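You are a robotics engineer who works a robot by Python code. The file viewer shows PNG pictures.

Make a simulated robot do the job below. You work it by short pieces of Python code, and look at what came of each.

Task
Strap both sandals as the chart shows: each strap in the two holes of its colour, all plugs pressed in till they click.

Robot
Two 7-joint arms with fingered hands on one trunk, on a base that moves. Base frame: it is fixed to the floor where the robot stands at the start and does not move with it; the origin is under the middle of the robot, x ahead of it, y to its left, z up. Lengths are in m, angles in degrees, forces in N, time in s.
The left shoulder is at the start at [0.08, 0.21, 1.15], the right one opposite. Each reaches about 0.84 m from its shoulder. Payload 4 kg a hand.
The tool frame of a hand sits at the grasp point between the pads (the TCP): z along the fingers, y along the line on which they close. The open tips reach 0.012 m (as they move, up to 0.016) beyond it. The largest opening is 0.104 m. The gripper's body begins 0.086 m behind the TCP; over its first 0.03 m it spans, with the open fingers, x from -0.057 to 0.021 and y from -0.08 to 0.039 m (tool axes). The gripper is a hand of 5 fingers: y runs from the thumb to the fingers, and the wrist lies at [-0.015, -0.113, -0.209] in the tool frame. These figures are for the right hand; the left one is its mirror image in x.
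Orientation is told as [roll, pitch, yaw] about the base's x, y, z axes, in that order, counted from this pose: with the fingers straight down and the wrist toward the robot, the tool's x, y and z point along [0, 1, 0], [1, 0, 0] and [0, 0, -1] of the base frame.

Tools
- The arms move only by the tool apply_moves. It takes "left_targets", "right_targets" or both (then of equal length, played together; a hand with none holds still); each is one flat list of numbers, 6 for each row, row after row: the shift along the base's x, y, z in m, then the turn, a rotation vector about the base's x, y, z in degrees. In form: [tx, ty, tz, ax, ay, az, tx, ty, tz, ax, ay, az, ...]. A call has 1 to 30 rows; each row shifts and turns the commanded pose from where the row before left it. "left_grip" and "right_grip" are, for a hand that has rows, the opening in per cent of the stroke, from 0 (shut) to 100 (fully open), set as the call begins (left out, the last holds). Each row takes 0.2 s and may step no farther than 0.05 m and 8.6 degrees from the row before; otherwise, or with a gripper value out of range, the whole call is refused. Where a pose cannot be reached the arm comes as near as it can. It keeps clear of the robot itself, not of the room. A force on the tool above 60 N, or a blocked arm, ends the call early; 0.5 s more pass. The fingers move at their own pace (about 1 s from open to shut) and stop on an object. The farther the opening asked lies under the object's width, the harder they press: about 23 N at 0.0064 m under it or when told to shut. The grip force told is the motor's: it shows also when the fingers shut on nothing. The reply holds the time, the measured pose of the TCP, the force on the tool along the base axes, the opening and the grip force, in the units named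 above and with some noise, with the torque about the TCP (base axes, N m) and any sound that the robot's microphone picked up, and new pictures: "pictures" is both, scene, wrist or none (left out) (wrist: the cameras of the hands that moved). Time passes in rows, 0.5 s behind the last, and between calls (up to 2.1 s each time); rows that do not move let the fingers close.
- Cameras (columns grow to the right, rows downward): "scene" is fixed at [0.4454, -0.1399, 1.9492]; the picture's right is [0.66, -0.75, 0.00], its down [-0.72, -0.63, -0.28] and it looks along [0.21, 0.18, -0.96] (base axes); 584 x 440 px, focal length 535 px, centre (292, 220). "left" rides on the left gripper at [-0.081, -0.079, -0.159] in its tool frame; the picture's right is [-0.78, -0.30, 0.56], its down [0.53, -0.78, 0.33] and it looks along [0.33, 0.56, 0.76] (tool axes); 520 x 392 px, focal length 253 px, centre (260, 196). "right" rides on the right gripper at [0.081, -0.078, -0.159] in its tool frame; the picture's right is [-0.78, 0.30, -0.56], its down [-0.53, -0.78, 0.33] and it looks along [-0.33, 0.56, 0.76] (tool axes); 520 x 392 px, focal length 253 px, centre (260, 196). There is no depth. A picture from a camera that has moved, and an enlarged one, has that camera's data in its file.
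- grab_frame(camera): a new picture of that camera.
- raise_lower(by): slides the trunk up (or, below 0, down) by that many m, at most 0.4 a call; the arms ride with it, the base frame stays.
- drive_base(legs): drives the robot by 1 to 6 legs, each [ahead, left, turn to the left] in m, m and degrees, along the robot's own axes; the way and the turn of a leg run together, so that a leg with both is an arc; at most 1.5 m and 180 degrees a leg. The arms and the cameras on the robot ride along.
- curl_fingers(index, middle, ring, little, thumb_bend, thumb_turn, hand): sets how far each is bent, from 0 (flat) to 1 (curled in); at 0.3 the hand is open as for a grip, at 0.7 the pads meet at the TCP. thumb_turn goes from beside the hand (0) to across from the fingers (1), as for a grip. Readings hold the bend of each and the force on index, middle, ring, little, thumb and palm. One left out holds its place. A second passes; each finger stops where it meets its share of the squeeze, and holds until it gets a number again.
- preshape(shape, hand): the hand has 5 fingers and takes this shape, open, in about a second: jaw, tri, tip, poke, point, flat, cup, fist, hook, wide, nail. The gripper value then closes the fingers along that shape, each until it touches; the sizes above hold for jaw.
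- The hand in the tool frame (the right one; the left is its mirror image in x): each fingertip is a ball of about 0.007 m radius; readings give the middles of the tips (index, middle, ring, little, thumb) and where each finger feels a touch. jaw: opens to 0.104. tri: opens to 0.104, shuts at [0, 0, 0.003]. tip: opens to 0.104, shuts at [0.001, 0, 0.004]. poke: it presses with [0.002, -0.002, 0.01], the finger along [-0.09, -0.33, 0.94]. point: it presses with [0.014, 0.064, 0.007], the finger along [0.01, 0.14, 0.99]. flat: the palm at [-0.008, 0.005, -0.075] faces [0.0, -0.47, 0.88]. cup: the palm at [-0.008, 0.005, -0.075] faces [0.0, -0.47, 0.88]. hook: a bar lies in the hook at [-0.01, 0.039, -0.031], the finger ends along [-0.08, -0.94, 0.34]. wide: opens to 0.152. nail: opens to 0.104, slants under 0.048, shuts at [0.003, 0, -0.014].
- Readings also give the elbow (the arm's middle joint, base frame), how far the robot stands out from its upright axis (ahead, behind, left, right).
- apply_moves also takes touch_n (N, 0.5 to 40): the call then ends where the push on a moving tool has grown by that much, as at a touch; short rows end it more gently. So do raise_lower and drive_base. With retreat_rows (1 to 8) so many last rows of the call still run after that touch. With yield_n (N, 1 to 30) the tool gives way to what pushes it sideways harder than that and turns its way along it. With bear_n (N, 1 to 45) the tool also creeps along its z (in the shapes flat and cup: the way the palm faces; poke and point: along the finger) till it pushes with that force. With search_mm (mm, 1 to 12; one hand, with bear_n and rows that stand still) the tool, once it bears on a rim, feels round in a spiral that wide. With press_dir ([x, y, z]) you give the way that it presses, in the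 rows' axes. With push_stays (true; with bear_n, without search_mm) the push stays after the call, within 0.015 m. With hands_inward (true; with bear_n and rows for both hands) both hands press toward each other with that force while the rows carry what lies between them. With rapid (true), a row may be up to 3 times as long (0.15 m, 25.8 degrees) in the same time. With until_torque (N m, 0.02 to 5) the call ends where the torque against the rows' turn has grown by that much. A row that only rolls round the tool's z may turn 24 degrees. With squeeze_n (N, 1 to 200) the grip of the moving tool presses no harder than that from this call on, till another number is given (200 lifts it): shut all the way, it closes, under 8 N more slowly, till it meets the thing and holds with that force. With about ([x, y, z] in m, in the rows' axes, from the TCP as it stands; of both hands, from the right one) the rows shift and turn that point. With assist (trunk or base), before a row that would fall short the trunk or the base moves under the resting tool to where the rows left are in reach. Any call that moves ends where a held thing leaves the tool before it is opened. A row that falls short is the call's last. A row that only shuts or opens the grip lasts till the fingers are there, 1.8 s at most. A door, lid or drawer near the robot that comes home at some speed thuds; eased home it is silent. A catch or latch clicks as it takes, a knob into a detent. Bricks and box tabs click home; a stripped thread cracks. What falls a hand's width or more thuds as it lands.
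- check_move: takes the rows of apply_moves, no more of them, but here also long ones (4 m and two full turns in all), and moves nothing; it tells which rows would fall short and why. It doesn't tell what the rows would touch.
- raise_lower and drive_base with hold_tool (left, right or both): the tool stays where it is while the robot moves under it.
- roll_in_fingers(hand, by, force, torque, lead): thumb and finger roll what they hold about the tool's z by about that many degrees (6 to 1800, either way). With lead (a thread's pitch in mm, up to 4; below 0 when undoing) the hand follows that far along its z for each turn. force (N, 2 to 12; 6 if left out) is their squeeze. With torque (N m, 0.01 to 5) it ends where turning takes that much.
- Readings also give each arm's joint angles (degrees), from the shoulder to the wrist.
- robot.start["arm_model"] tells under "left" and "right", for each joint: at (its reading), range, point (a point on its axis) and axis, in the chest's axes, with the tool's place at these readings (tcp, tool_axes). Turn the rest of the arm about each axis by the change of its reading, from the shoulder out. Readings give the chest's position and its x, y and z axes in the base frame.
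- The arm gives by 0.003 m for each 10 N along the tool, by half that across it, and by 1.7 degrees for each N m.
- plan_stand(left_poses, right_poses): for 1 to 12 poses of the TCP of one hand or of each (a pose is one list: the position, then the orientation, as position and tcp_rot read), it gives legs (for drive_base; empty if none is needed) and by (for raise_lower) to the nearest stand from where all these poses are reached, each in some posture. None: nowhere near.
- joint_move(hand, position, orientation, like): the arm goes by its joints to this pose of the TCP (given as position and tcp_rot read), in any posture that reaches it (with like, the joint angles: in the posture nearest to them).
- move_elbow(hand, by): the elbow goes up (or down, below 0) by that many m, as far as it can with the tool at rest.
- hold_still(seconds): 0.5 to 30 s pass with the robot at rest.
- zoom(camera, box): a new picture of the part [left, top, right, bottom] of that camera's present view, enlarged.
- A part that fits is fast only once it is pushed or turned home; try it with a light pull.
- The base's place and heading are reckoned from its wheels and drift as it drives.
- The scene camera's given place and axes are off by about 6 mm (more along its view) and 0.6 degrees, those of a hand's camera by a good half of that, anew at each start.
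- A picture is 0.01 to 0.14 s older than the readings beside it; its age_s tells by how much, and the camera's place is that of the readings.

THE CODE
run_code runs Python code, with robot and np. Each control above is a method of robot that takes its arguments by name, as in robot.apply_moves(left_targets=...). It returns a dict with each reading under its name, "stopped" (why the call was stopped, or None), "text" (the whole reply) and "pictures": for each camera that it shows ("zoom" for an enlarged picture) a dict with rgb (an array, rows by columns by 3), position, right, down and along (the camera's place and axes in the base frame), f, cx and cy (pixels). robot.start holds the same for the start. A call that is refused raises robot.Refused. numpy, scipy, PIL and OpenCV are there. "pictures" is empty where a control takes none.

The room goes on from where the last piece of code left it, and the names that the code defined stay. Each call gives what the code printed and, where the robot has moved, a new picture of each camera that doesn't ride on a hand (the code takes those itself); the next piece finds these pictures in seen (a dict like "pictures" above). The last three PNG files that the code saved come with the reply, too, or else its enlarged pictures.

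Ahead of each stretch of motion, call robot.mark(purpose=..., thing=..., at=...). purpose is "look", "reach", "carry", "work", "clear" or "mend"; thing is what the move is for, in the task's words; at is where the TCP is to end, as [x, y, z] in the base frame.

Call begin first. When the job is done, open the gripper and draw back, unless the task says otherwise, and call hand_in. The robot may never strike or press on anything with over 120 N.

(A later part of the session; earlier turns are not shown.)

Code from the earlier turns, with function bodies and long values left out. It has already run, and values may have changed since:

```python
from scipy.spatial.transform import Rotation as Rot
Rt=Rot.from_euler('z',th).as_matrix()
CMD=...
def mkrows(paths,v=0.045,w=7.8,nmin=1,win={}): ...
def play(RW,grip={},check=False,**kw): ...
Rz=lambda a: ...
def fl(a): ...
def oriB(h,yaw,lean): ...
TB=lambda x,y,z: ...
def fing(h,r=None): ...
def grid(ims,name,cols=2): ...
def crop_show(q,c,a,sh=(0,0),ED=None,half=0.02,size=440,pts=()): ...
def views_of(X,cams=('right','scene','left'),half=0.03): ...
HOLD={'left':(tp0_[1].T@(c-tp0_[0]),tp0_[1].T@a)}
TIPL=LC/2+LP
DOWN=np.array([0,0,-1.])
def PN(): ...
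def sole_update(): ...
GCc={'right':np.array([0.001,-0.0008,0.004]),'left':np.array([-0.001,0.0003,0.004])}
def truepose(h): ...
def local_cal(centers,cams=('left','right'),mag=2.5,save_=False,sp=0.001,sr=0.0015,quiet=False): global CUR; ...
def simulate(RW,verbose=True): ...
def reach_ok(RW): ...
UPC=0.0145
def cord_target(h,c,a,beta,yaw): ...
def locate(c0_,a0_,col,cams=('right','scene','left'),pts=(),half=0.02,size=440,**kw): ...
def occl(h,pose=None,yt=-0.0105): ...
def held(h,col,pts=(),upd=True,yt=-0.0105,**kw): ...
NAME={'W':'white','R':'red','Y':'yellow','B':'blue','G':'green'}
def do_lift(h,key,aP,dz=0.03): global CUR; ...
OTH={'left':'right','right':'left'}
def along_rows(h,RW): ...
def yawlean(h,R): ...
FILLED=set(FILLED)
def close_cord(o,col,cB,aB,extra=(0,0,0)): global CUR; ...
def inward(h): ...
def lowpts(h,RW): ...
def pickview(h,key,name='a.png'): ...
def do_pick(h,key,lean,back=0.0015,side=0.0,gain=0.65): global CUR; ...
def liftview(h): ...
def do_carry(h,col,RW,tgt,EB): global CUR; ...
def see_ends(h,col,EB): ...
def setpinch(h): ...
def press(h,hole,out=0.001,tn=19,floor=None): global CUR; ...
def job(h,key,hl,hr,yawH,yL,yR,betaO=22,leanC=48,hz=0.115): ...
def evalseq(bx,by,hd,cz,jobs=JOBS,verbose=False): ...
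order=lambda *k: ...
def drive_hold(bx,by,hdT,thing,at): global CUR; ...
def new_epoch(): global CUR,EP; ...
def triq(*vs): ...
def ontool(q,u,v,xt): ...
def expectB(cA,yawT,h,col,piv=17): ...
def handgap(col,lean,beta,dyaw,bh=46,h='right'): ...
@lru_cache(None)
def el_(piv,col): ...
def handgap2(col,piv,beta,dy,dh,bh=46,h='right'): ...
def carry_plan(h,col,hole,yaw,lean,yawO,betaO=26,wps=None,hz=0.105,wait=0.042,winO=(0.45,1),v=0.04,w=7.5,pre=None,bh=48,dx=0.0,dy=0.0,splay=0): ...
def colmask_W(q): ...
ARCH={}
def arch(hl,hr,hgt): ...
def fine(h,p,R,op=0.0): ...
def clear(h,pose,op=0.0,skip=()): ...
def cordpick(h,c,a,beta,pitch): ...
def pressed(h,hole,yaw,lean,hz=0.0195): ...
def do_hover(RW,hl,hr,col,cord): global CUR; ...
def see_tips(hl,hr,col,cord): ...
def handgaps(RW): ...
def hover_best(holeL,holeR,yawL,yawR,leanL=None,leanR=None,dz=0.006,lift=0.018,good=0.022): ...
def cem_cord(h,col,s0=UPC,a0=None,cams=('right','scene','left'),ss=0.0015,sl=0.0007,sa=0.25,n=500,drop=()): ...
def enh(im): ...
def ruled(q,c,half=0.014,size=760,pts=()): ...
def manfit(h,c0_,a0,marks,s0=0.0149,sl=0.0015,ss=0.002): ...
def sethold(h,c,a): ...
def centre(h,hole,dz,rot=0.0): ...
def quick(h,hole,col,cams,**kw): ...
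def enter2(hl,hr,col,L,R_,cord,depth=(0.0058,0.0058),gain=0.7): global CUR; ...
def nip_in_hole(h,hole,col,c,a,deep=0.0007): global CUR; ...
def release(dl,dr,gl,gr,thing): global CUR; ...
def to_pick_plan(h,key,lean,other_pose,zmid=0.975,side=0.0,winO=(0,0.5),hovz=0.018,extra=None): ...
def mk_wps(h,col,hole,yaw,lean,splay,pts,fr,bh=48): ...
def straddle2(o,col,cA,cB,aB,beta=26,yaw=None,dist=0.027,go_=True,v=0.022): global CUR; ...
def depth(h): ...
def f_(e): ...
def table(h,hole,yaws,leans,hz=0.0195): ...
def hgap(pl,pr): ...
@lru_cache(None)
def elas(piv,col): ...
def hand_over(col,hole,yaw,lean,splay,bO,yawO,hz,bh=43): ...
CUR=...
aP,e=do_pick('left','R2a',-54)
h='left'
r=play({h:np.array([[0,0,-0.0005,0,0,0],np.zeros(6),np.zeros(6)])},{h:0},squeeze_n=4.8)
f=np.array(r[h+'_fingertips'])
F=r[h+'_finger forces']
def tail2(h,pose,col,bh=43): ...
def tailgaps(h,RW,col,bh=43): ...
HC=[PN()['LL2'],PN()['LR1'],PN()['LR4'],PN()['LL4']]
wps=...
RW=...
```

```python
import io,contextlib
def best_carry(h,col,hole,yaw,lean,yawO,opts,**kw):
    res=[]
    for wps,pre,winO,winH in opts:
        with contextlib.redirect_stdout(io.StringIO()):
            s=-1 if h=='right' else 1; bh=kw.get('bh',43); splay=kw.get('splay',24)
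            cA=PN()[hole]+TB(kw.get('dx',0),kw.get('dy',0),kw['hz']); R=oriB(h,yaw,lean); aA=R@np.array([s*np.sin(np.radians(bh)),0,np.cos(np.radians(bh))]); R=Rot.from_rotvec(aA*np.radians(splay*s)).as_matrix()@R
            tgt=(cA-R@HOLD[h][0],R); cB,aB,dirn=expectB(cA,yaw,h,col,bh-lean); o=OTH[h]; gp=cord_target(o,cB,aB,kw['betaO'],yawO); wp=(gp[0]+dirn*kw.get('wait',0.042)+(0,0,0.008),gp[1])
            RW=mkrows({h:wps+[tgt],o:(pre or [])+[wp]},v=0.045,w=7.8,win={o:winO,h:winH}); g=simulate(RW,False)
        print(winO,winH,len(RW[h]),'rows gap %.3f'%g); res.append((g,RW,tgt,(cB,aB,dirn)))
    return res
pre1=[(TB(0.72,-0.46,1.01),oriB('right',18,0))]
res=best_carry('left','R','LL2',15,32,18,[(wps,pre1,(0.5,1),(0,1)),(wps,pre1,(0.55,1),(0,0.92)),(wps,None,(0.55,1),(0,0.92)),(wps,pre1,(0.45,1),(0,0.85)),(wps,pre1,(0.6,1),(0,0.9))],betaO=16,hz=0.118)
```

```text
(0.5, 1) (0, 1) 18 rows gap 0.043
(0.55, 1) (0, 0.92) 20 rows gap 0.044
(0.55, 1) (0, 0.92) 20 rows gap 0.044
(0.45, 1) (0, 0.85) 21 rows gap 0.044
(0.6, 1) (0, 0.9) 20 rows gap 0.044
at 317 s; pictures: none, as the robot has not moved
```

```python
g,RW,tgt,EB=res[0]; print(simulate(RW)); tailgaps('left',{k:v for k,v in RW.items()},'R')
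def do_carry(h,col,RW,tgt,EB):
    global CUR
    robot.mark(purpose='carry',thing=NAME[col]+' strap',at=fl(tgt[0]))
    r=play(RW,{OTH[h]:16}); CUR={}; fing(h); print('  ',depth(h)); sole_update(); local_cal(HC)
    return see_ends(h,col,EB)
if reach_ok(RW): cA,aA,cB,aB=do_carry('left','R',RW,tgt,EB)
```

```text
sim left 18 rows q [47, 53, -50, 99, 61, -84, 38] err 0.0000 margin 31 elbow [0.36 0.1  0.96] gaps: table 0.069 post 0.171 shelf 0.153
  sim right 18 rows q [9, 98, -97, 77, 64, -69, 48] err 0.0000 margin 26 elbow [ 0.43 -0.57  1.2 ] gaps: table 0.181 post 0.063 shelf 0.098
  arm-arm gap min 0.043 at row 16, end 0.044
0.04324970819516706
      0 [0.518, -0.59, 0.742] 0.25 0.364
      1 [0.509, -0.589, 0.773] 0.24 0.343
      2 [0.5, -0.586, 0.81] 0.23 0.321
      3 [0.497, -0.575, 0.834] 0.217 0.305
      4 [0.496, -0.563, 0.855] 0.205 0.29
      5 [0.497, -0.551, 0.877] 0.194 0.276
      6 [0.499, -0.54, 0.899] 0.185 0.263
      7 [0.502, -0.53, 0.922] 0.178 0.249
      8 [0.508, -0.517, 0.939] 0.169 0.237
      9 [0.516, -0.495, 0.945] 0.148 0.227
      10 [0.525, -0.47, 0.949] 0.125 0.209
      11 [0.536, -0.444, 0.951] 0.102 0.185
      12 [0.549, -0.42, 0.956] 0.081 0.156
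      13 [0.566, -0.395, 0.959] 0.058 0.122
      14 [0.589, -0.366, 0.955] 0.032 0.086
      15 [0.618, -0.329, 0.939] 0.026 0.053
      16 [0.646, -0.295, 0.924] 0.019 0.037
      17 [0.66, -0.278, 0.917] 0.03 0.039
t 321.8 stopped: None {}
  left T [ 0.6355 -0.1695  0.9732] err mm [ 0.8  1.3 -1.5] deg 0.2 F [-0.6 -0.3 -0.1] w 0.0026 gf 3.5 elbow [0.36 0.1  0.96] q [46, 52, -48, 100, 60, -85, 38]
  right T [ 0.6682 -0.3059  0.9541] err mm [ 0.3 -1.8 -2.3] deg 0.4 F [0.8 0.3 0.8] w 0.0179 gf 0.0 elbow [ 0.42 -0.57  1.19] q [9, 97, -96, 78, 63, -70, 47]
  | left joints allow a turn about the tool's z of: [130.0, -150.0] | right joints allow a turn about the tool's z of: [110.0, -100.0] | stops so far: 1
   idx [-1.6  8.9  5.3] thumb [ -0.4 -10.5   3. ] forces [3.4, 0.0, 0.0, 0.0, 3.4, 0.0] [('left_touch', [[-0.0022, 0.0045, 0.0044], None, None, None, [-0.0013, -0.0053, 0.0045]])]
   ('gap 19.4 touch offset', array([-0.8,  0.4,  0.3]))
   soles {'L': [-0.3, -1.5, np.float64(-0.85), 5], 'R': [-0.8, -0.4, np.float64(-0.22), 0]}
   corr left 7 holes [-0.6 -0.2 -0.4] rms 0.21 | right 7 holes [-0.5 -0.   0.3] rms 0.15
 plug [ 0.6335 -0.1733  0.9692] axisT [-0.106  0.272 -0.957] tilt from down 16.9 score 19
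   in tool [-2.3 -0.8  5.9] [ 0.735 -0.071  0.674] beta 47
   coarse [ 0.6453 -0.279   0.9337]
 plug [ 0.6452 -0.2799  0.9329] axisT [ 0.077 -0.53  -0.844] tilt from down 32.4 score 24
at 322 s; pictures: scene, a.png, b.png
```

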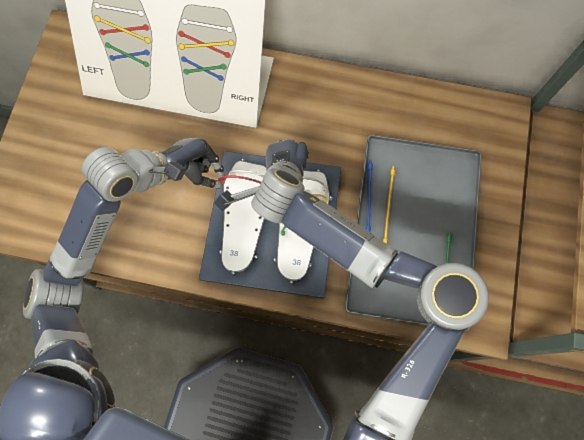

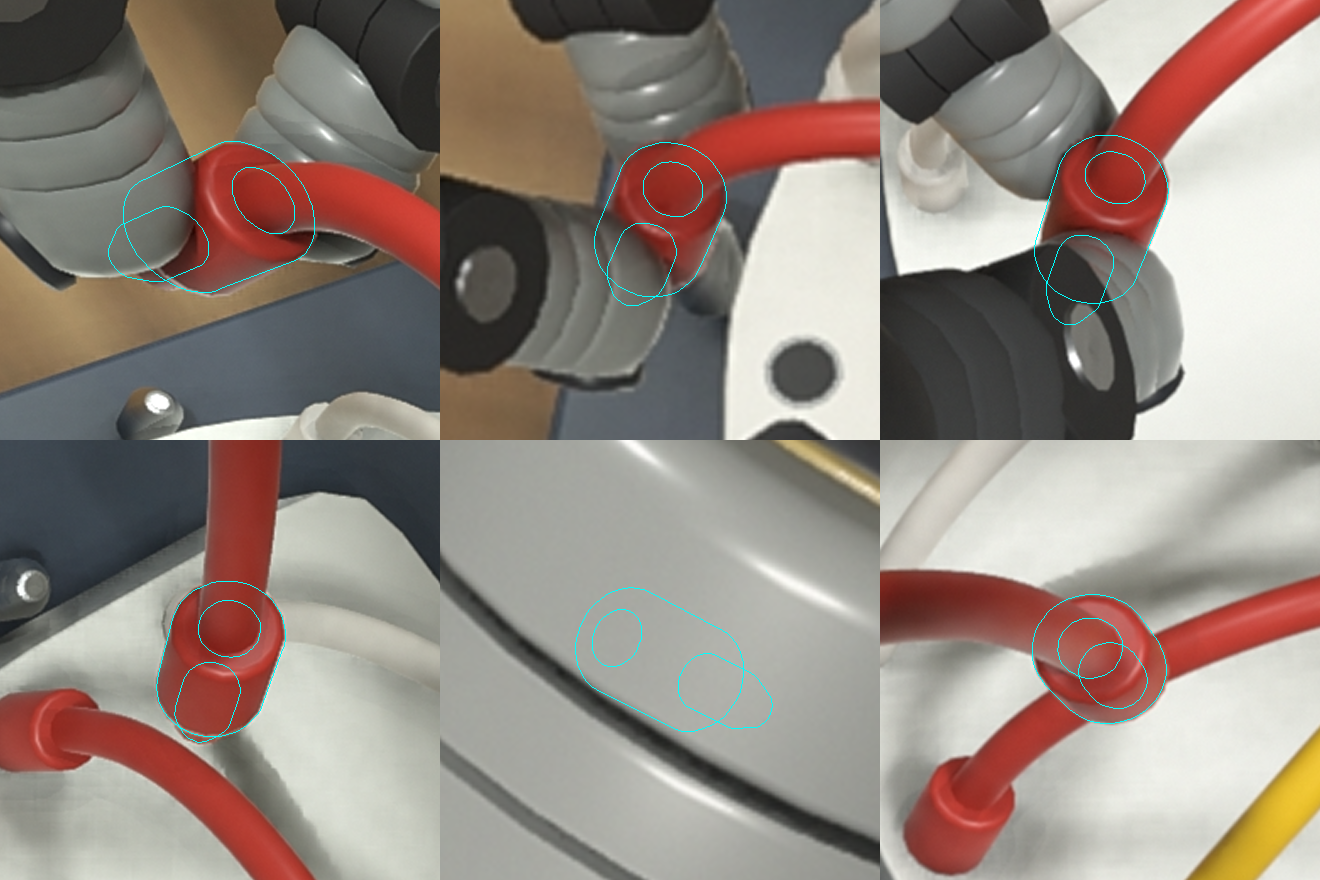

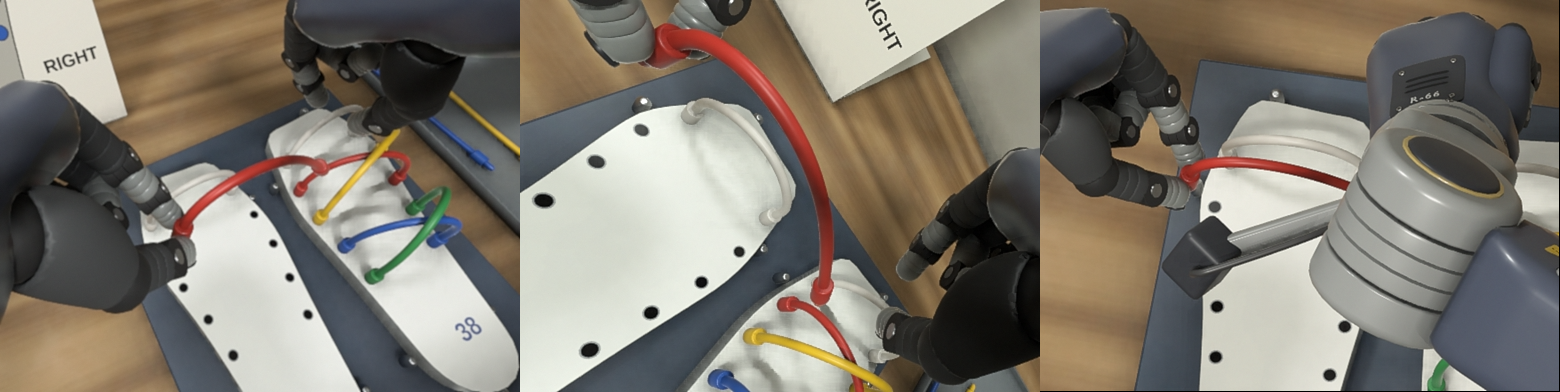

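```python
out=straddle2('right','R',cA,cB,aB,beta=16,yaw=10,dist=0.024)
if out: c,a,e=out
```

```text
sim right 3 rows q [0, 97, -99, 77, 60, -78, 60] err 0.0000 margin 26 elbow [ 0.44 -0.53  1.19] gaps: table 0.237 post 0.174 shelf 0.206
  arm-arm gap min 0.021 at row 2, end 0.021
   yaw 10 yaw/lean [ 10. -16.   1.]
   plug gaps [np.float64(19.4), np.float64(7.5), np.float64(4.4)]
t 323.5 stopped: None {}
  right T [ 0.6444 -0.2722  0.947 ] err mm [-0.5 -0.3 -2.2] deg 0.4 F [ 0.6 -0.2  0.6] w 0.0179 gf 0.0 elbow [ 0.44 -0.53  1.19] q [0, 98, -99, 78, 59, -79, 61]
  | right joints allow a turn about the tool's z of: [60.0, -110.0] | stops so far: 1
   corr left 7 holes [-0.2  0.  -0.5] rms 0.16 | right 8 holes [-0.1 -0.7  0.5] rms 0.23
 plug [ 0.6408 -0.2801  0.932 ] axisT [ 0.082 -0.541 -0.837] tilt from down 33.2 score -7
   cord - pinch T [-4.4 -0.6  0.7] tool [-0.1 -4.4 -0.7]
at 324 s; pictures: scene, a.png
```

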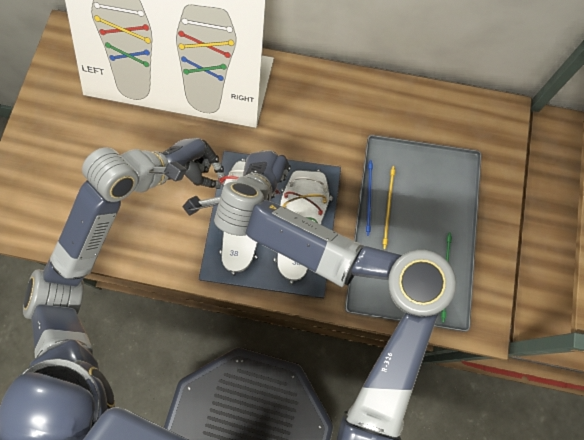

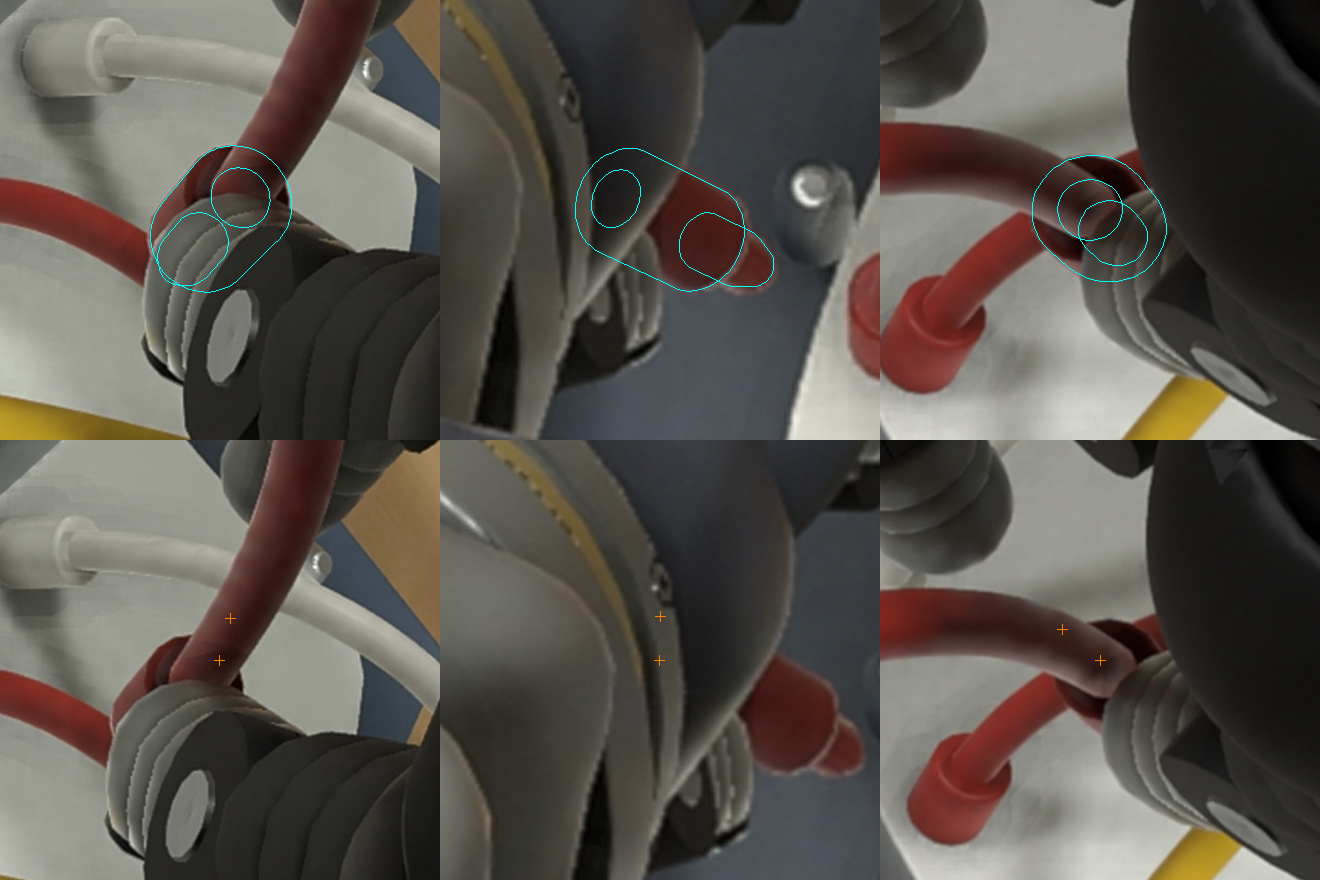

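```python
o='right'; local_cal(HC); c,a,ims=locate(c,a,'R',occ=occl(o,None,-0.015),sp=0.0015,sa=0.08); tp,tR=truepose(o); e=c-UPC*a-(tp+tR@GCc[o]); print((tR.T@e*1000).round(1))
if np.linalg.norm(e)<0.007:
    c2,a2,ims2=close_cord(o,'R',c,a,extra=inward(o)*0.0005); setpinch(o); tp,tR=truepose(o); pin=tp+tR@GCc[o]
    grid(ims2+[crop_show(q,pin,None,pts=[pin],size=440) for q in views_of(pin)],'a.png',3); print(depth('left'))
```

```text
corr left 7 holes [-0.2 -0.1 -0.5] rms 0.16 | right 8 holes [-0.1 -0.7  0.4] rms 0.23
 plug [ 0.6407 -0.2801  0.9321] axisT [ 0.083 -0.533 -0.842] tilt from down 32.6 score -2
[-0.2 -4.5 -0.8]
t 324.8 stopped: None {}
  right T [ 0.6391 -0.2735  0.9493] err mm [-1.3 -1.4 -0.8] deg 0.3 F [-0.6  0.3 -0.4] w 0.0179 gf 0.1 elbow [ 0.44 -0.53  1.19] q [1, 98, -99, 79, 59, -79, 62]
  | right joints allow a turn about the tool's z of: [70.0, -120.0] | stops so far: 1
t 326.6 stopped: None {}
  right T [ 0.6394 -0.2733  0.9492] err mm [-1.  -1.2 -0.9] deg 0.3 F [-0.2  0.2  0.1] w 0.0002 gf 5.9 elbow [ 0.44 -0.53  1.19] q [0, 98, -99, 79, 59, -79, 62]
  | right joints allow a turn about the tool's z of: [70.0, -120.0] | stops so far: 1
   idx [0.8 6.6 4.7] thumb [-0.2 -9.1  4. ] forces [0.0, 0.0, 0.0, 0.1, 0.0, 0.0] []
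 plug [ 0.6392 -0.2829  0.9338] axisT [ 0.074 -0.555 -0.828] tilt from down 34.1 score -11
   in tool [-5.7 -2.4 17.4] [-0.302 -0.012  0.953] beta 18
   pinch y right -1.2
('gap 18.7 touch offset', array([-0.4,  0.1,  0.9]))
at 327 s; pictures: scene, a.png
```

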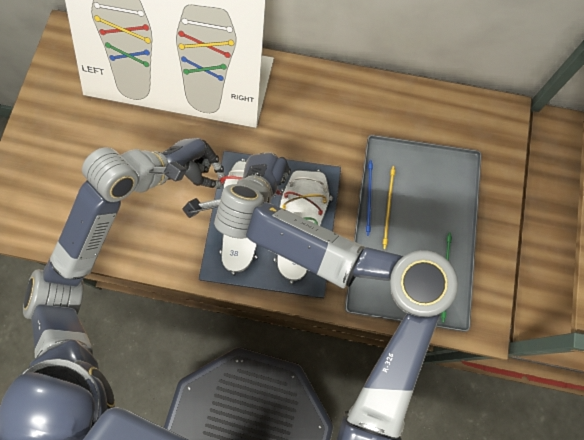

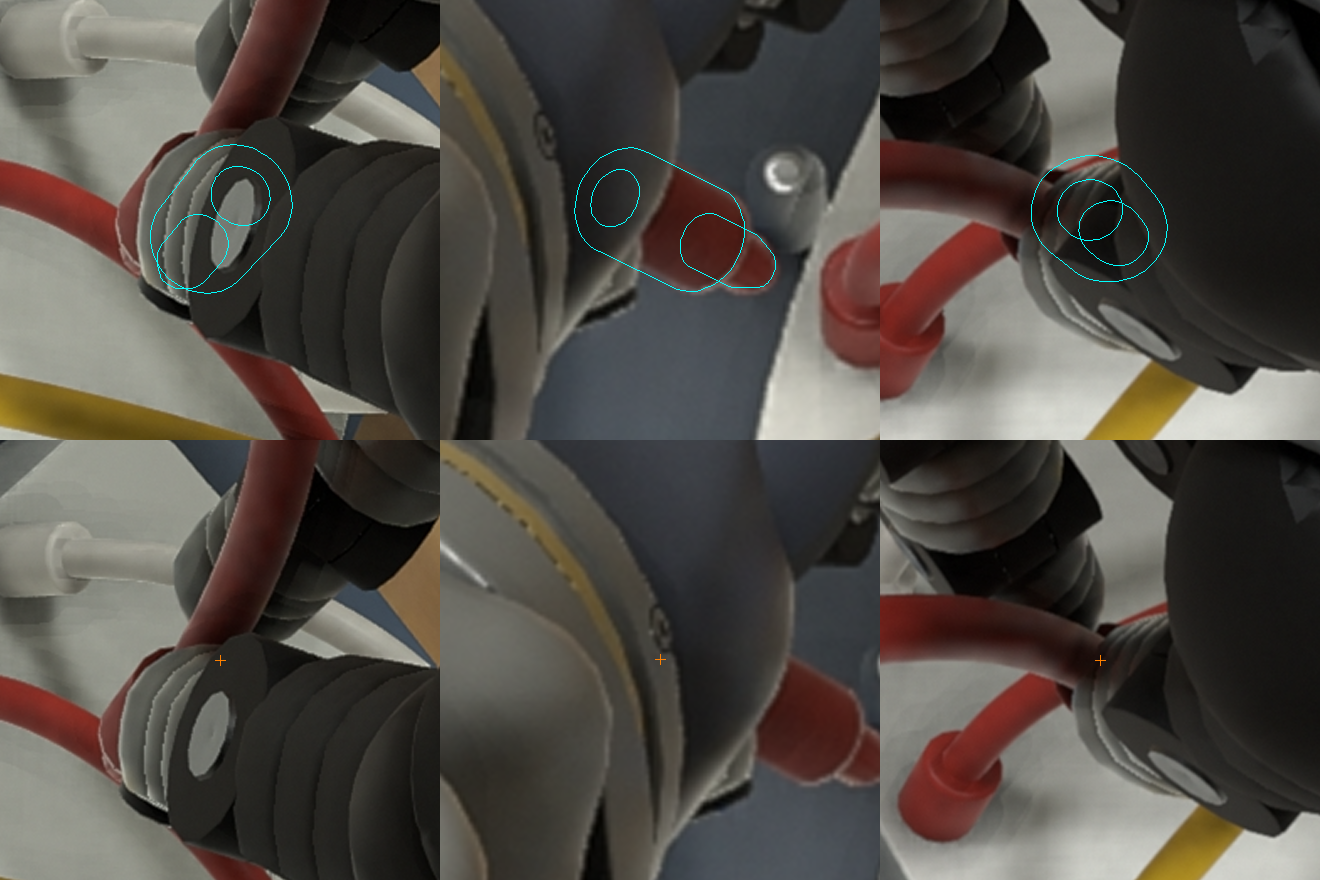

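```python
def nomcord2(h,beta,off=0.0012,dn=0.0):
    s=-1 if h=='right' else 1; b=np.radians(beta); at=np.array([s*np.sin(b),0,np.cos(b)]); pe=np.array([-s*np.cos(b),0,np.sin(b)])
    HOLD[h]=(GCc[h]+(UPC+dn)*at+off*pe,at)
nomcord2('right',17,0.0012,0.001)
cA,aA,ims=held('left','R',yt=-0.0105); grid(ims,'a.png',3)
RW,g,ok=hover_best('LL2','LR1',0,-5,None,None); print(g,ok)
```

```text
plug [ 0.6333 -0.1743  0.9686] axisT [-0.152  0.364 -0.919] tilt from down 23.2 score 26
   in tool [-2.8 -0.6  6.2] [ 0.788 -0.133  0.601] beta 53
   timing (0.35, 0.5, 0.3, 0) gap 0.024 L [-10.  52. -13.] R [-5. 17. -0.]
   left plug tips [[0.631, -0.168, 0.954], [0.631, -0.168, 0.954], [0.631, -0.17, 0.939], [0.632, -0.172, 0.905], [0.632, -0.174, 0.866]] arch gap (np.float64(31.7), 'LW', 'index')
   right plug tips [[0.642, -0.287, 0.915], [0.646, -0.279, 0.904], [0.651, -0.269, 0.893], [0.656, -0.26, 0.882], [0.659, -0.254, 0.865]] arch gap (np.float64(12.5), 'LW', 'index')
  sim left 10 rows q [61, 17, -51, 98, 61, -60, 10] err 0.0000 margin 31 elbow [0.23 0.01 0.86] gaps: table 0.048 post 0.642 shelf 0.623
  sim right 10 rows q [14, 82, -94, 82, 50, -58, 83] err 0.0000 margin 27 elbow [ 0.42 -0.59  1.12] gaps: table 0.171 post 0.122 shelf 0.149
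  arm-arm gap min 0.024 at row 3, end 0.055
0.02373800599080268 True
at 327 s; pictures: scene, a.png
```

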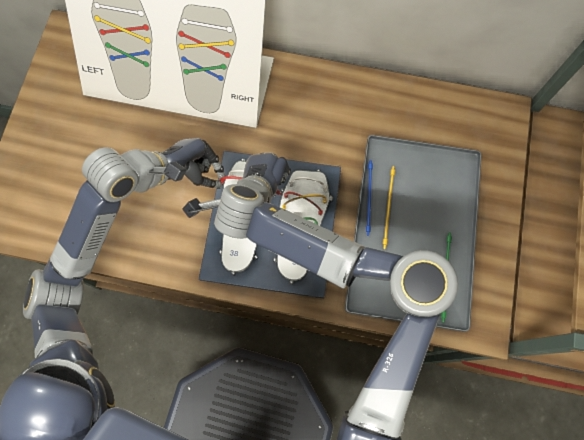

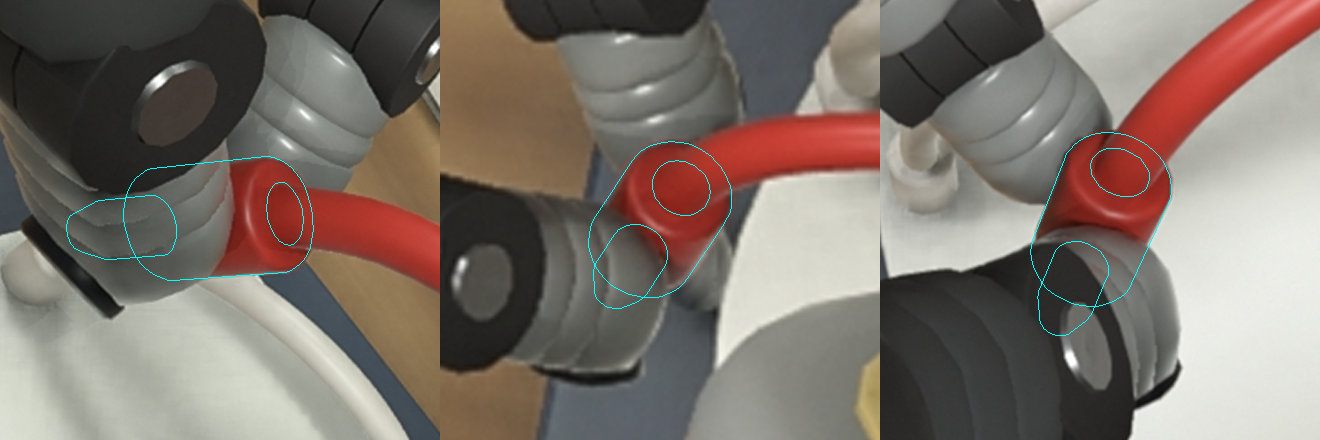

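```python
at=np.array([np.sin(np.radians(50)),-0.04,np.cos(np.radians(50))]); HOLD['left']=(np.array([-0.0025,-0.0006,0.006]),at/np.linalg.norm(at))
RW,g,ok=hover_best('LL2','LR1',3,-5,None,None); print(g,ok)
if g>0.018 and ok: TL,TR=do_hover(RW,'LL2','LR1','R','right'); print(depth('left'))
```

```text
timing (0.5, 0.65, 0.3, 0) gap 0.023 L [ 0. 50. -4.] R [-5. 17. -0.]
   left plug tips [[0.632, -0.169, 0.953], [0.632, -0.169, 0.952], [0.632, -0.171, 0.924], [0.632, -0.173, 0.883], [0.632, -0.174, 0.858]] arch gap (np.float64(31.2), 'LW', 'index')
   right plug tips [[0.643, -0.287, 0.914], [0.649, -0.276, 0.899], [0.654, -0.265, 0.886], [0.658, -0.255, 0.878], [0.659, -0.254, 0.858]] arch gap (np.float64(12.5), 'LW', 'index')
  sim left 9 rows q [59, 19, -53, 100, 53, -62, 22] err 0.0000 margin 31 elbow [0.24 0.02 0.87] gaps: table 0.055 post 0.642 shelf 0.623
  sim right 9 rows q [14, 82, -95, 82, 51, -58, 83] err 0.0000 margin 27 elbow [ 0.42 -0.59  1.12] gaps: table 0.171 post 0.122 shelf 0.149
  arm-arm gap min 0.023 at row 3, end 0.055
0.02283825954407356 True
t 328.8 stopped: None {}
  left T [ 0.6338 -0.1698  0.8799] err mm [ 1.5 -2.1  3.3] deg 0.3 F [-0.1 -0.  -0.3] w 0.003 gf 2.6 elbow [0.24 0.02 0.86] q [60, 19, -52, 102, 53, -63, 23]
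  right T [ 0.6613 -0.2584  0.8951] err mm [ 1.3 -1.4  1.4] deg 0.2 F [ 0.7  0.2 -0.1] w 0.0002 gf 5.7 elbow [ 0.41 -0.6   1.11] q [13, 82, -94, 82, 50, -59, 83]
  | left joints allow a turn about the tool's z of: [180.0, -150.0] | right joints allow a turn about the tool's z of: [100.0, -40.0] | stops so far: 1
   idx [-1.6  8.9  5.3] thumb [-1.4 -9.8  2.6] forces [3.6, 0.0, 0.0, 0.0, 3.6, 0.1] [('left_touch', [[-0.0024, 0.0037, 0.0054], None, None, None, [-0.0021, -0.0052, 0.005]])]
   idx [0.8 6.6 4.7] thumb [-0.2 -9.1  4. ] forces [0.1, 0.0, 0.0, 0.0, 0.0, 0.1] []
   soles {'L': [-0.3, -1.5, np.float64(-0.85), 5], 'R': [-0.8, -0.4, np.float64(-0.22), 0]}
   corr left 5 holes [ 0.7  1.  -0.1] rms 0.40 | right 5 holes [-0.6 -0.1  0.7] rms 0.32
 plug [ 0.6328 -0.1769  0.8765] axisT [-0.031  0.022 -0.999] tilt from down 2.2 score 19
   in tool [-2.8 -0.   6.7] [ 0.779 -0.066  0.624] beta 51
   tip - hole LL2 [ 0.2 -2.6  7.9]
 plug [ 0.6618 -0.2552  0.87  ] axisT [-0.045 -0.055 -0.997] tilt from down 4.1 score 16
   in tool [-5.   0.1 23.4] [-0.349 -0.036  0.936] beta 20
   tip - hole LR1 [ 1.9 -2.5  1.5]
('gap 18.7 touch offset', array([-0.7, -0.3,  1.2]))
at 329 s; pictures: scene, a.png, b.png
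```

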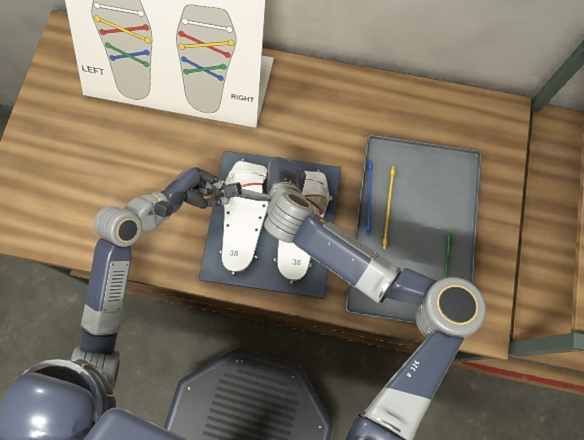

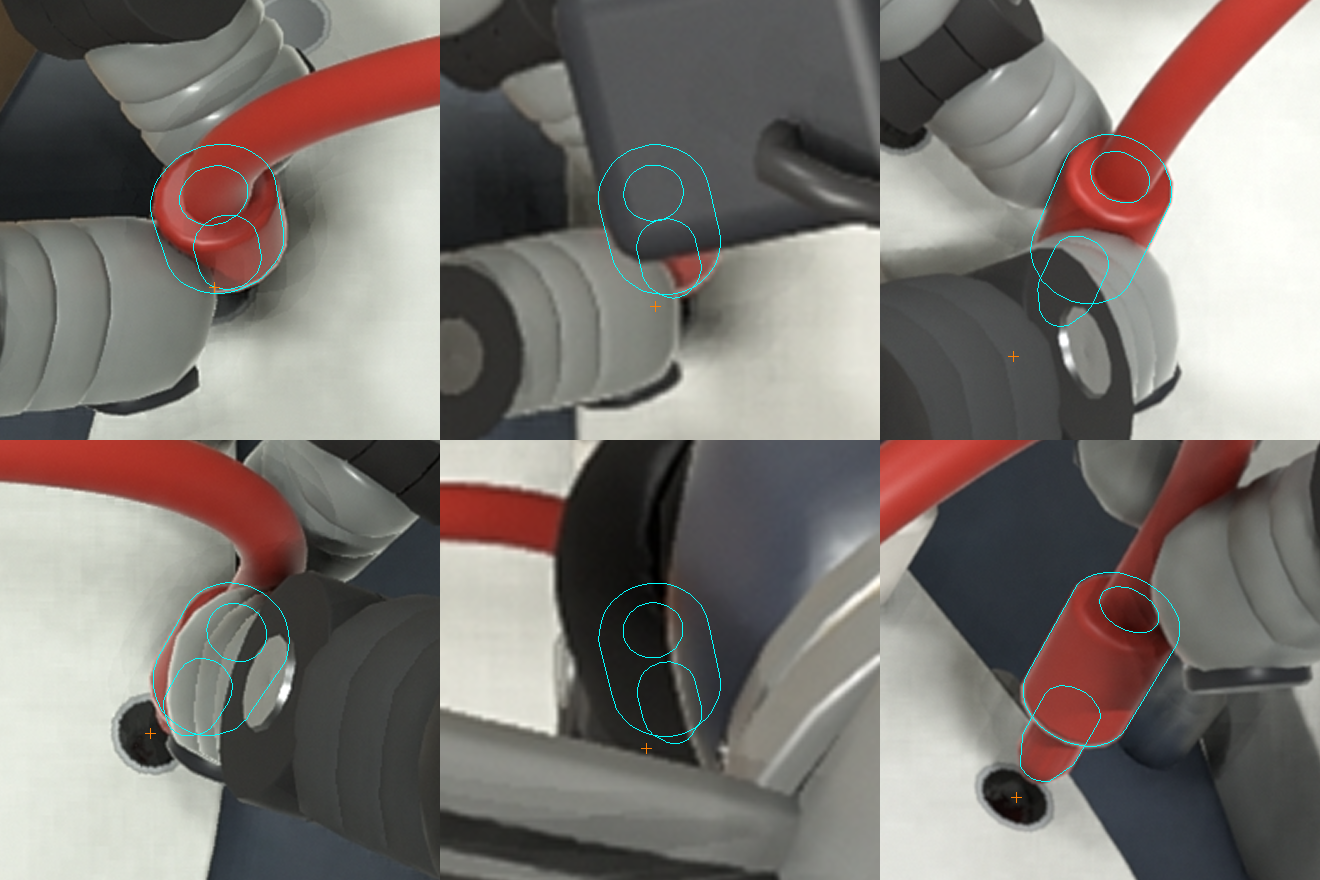

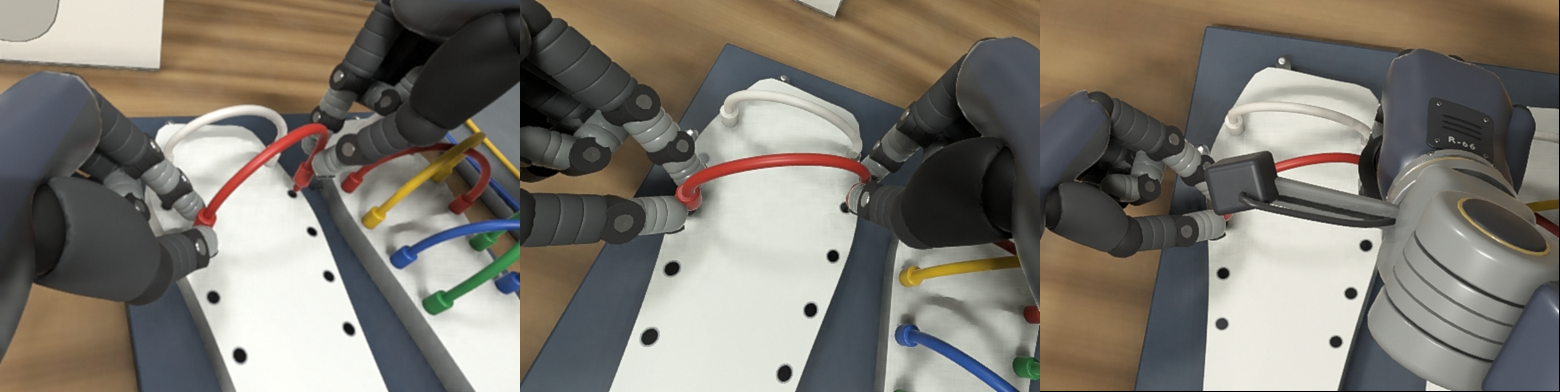

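```python
FILLED.update(('LL2','LR1')); HC=[PN()['LL3'],PN()['LR2'],PN()['LR4']]
def centre2(hl,hr,col,TL,TR,dz=0.0025,gain=0.85):
    global CUR
    RW={}
    for h,(a,d) in (('left',TL),('right',TR)):
        m=np.r_[-d[:2]*gain,dz-d[2],0,0,0]; RW[h]=np.array([m*0.55,m*0.45])
    play(RW); CUR={}; local_cal(HC); out=[]; ims=[]
    for h,hole in (('left',hl),('right',hr)):
        c,a,V,im=quick(h,hole,col,('left','right','scene'),sp=0.0012,sa=0.08); sethold(h,c,a); out.append((a,c+TIPL*a-PN()[hole]))
        ims+=[crop_show(q,c,a,pts=[PN()[hole]],size=440,half=0.018) for q in V]
    grid(ims,'a.png',3); return out
TL,TR=centre2('LL2','LR1','R',TL,TR); print(depth('left'))
```

```text
t 329.6 stopped: None {}
  left T [ 0.6315 -0.1681  0.8748] err mm [-0.6 -2.7  3.6] deg 0.3 F [ 0.4 -0.5  0. ] w 0.002 gf 3.2 elbow [0.23 0.02 0.87] q [60, 19, -52, 101, 53, -63, 21]
  right T [ 0.6587 -0.2547  0.8956] err mm [0.3 0.1 0.9] deg 0.1 F [0.6 0.1 0.6] w 0.0002 gf 6.0 elbow [ 0.42 -0.6   1.11] q [13, 82, -93, 82, 50, -60, 84]
  | left joints allow a turn about the tool's z of: [170.0, -150.0] | right joints allow a turn about the tool's z of: [100.0, -40.0] | stops so far: 1
   corr left 5 holes [0.5 0.8 0.4] rms 0.31 | right 6 holes [-0.1 -0.6  0.5] rms 0.63
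   left predicted tip [-0.  -0.5  3.1] fit tip [-0.4  0.3  2.6] axisT [-0.009  0.051 -0.999] tilt from down 3.0 -3
   right predicted tip [-0.8  0.5  2.6] fit tip [-1.2  0.7  3.1] axisT [-0.058 -0.038 -0.998] tilt from down 4.0 24
('gap 20.2 touch offset', array([-1.2,  0.6,  1.1]))
at 330 s; pictures: scene, a.png
```

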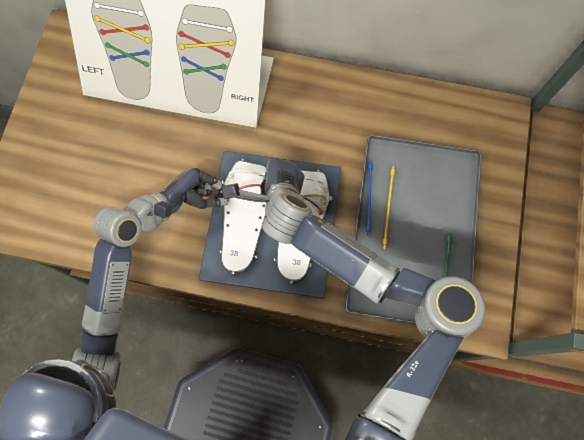

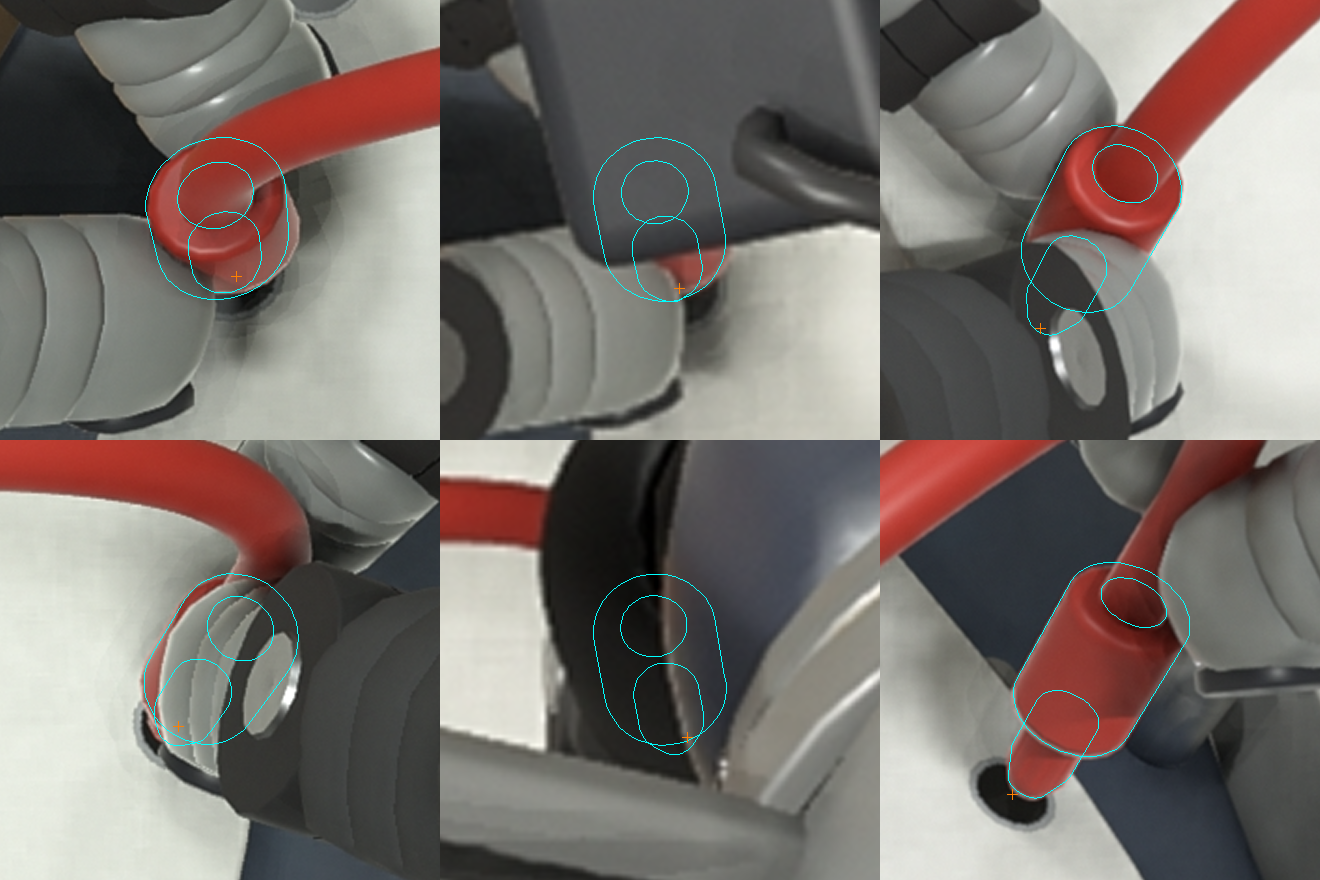

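```python
TL=(DOWN+TB(0,0.01,0),TB(-0.0003,-0.0002,0.0028)); TR=(TR[0],TR[1]+TB(0,-0.0003,0))
enter2('LL2','LR1','R',TL,TR,'right',depth=(0.0048,0.0056)); print(depth('left'))
```

```text
t 331.1 stopped: stopped in row 5 (left hand): the held thing left the tool; the commanded pose is now the measured one {}
  left T [ 0.6317 -0.1668  0.8685] err mm [-0.7 -1.6  4.9] deg 0.3 F [0.6 1.1 0.7] w 0.0001 gf 3.0 elbow [0.23 0.02 0.86] q [60, 18, -52, 100, 53, -63, 20]
  right T [ 0.6592 -0.2553  0.8895] err mm [1.3 0.7 3.5] deg 0.2 F [-0.4  0.1  0.9] w 0.0002 gf 5.8 elbow [ 0.42 -0.6   1.11] q [13, 82, -94, 82, 50, -59, 84]
  | left joints allow a turn about the tool's z of: [170.0, -160.0] | right joints allow a turn about the tool's z of: [100.0, -40.0] | stops so far: 1 | stopped in row 5 (left hand): the held thing left the tool; the commanded pose is now the measured one
   corr left 5 holes [-0.9  0.3  1.3] rms 0.46 | right 5 holes [-0.3 -0.1  0.2] rms 0.11
   idx [-2.3  4.1  4. ] thumb [-0.1 -6.8  2.9] forces [0.0, 0.0, 0.0, 0.0, 0.0, 0.1] []
   idx [0.8 6.6 4.7] thumb [-0.2 -9.1  4. ] forces [0.0, 0.0, 0.0, 0.0, 0.1, 0.1] []
   left pinch-hole [ 1.4  3.3 14.2] rigid tip [ 0.4  1.3 -3. ]
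   right pinch-hole [-0.3  0.8 33.8] rigid tip [-0.2  0.  -2.3]
gap 10.9, no touch
at 332 s; pictures: scene, a.png
```

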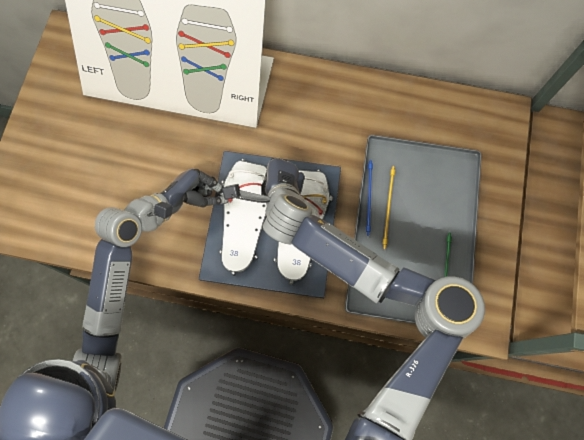

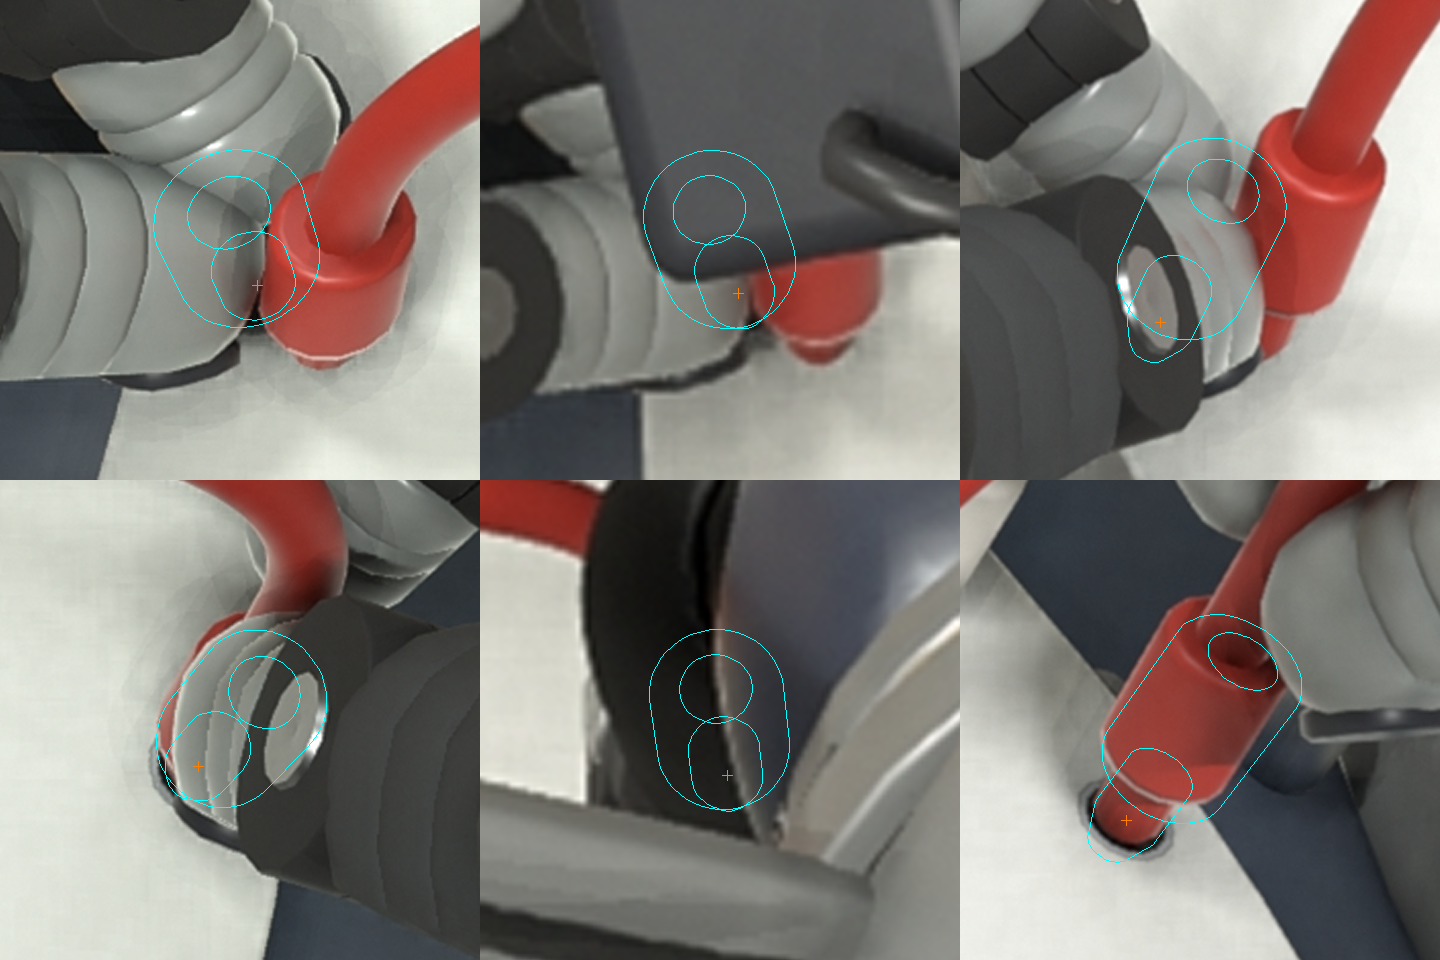

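```python
Hl=PN()['LL2']; c,a,ims=locate(Hl+TB(-0.002,-0.007,0.016),DOWN,'R',sp=0.002,sa=0.1,occ=occl('left',None,-0.007)); print((Rt.T@(c+TIPL*a-Hl)*1000).round(1))
c2,a2,ims2=held('right','R',yt=-0.009,sp=0.001,sa=0.08); grid(ims+ims2,'a.png',3)
for h_ in CMD: CMD[h_]=list(truepose(h_))
chord=Hl-PN()['LR1']; chord/=np.linalg.norm(chord); print(Rt.T@chord)
def right_pose(yaw,tiltd,dz):
    want=np.cos(np.radians(tiltd))*DOWN-np.sin(np.radians(tiltd))*chord
    at=HOLD['right'][1]; y=Rt@Rz(yaw)@np.array([1.,0,0]); y=y-(y@want)*want; y/=np.linalg.norm(y); yt=np.array([0,1.,0]); yt=yt-(yt@at)*at; yt/=np.linalg.norm(yt)
    R=np.c_[want,y,np.cross(want,y)]@np.c_[at,yt,np.cross(at,yt)].T
    pin=CMD['right'][0]+CMD['right'][1]@GCc['right']+(0,0,dz); return (pin-R@GCc['right'],R),pin
for yr in (5,20,32):
    pr,pin=right_pose(yr,6,0.018); cBe=pin+chord*0.098+(0,0,-0.028); aBe=np.sin(np.radians(34))*chord+np.cos(np.radians(34))*DOWN
    print(yr,np.round(yawlean('right',pr[1])),clear('right',pr)[0][0],(Rt.T@cBe).round(3),' | '.join('y%d b%d %.3f'%(yl,b,hgap(cord_target('left',cBe,aBe,b,yl),pr)) for yl in (-5,-20,-32) for b in (42,50)))
```

```text
plug [ 0.632  -0.1813  0.8671] axisT [-0.171  0.074 -0.982] tilt from down 10.8 score 8
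[-2.9 -6.2 -1.3]
 plug [ 0.6603 -0.2533  0.8665] axisT [-0.024 -0.059 -0.998] tilt from down 3.7 score 22
   in tool [-5.2  0.4 22.6] [-0.35  -0.015  0.936] beta 21
[-0.32112876  0.94703554  0.        ]
5 [ 6. 15. -2.] (np.float64(15.8), 'LW', 'index') [ 0.627 -0.16   0.876] y-5 b42 -0.035 | y-5 b50 -0.022 | y-20 b42 -0.016 | y-20 b50 0.004 | y-32 b42 0.004 | y-32 b50 0.026
20 [20. 15. -1.] (np.float64(14.7), 'LW', 'index') [ 0.627 -0.16   0.876] y-5 b42 -0.024 | y-5 b50 -0.002 | y-20 b42 -0.003 | y-20 b50 0.022 | y-32 b42 0.017 | y-32 b50 0.042
32 [32. 15.  1.] (np.float64(14.2), 'LW', 'index') [ 0.627 -0.16   0.876] y-5 b42 -0.011 | y-5 b50 0.014 | y-20 b42 0.010 | y-20 b50 0.035 | y-32 b42 0.028 | y-32 b50 0.049
at 332 s; pictures: a.png
```

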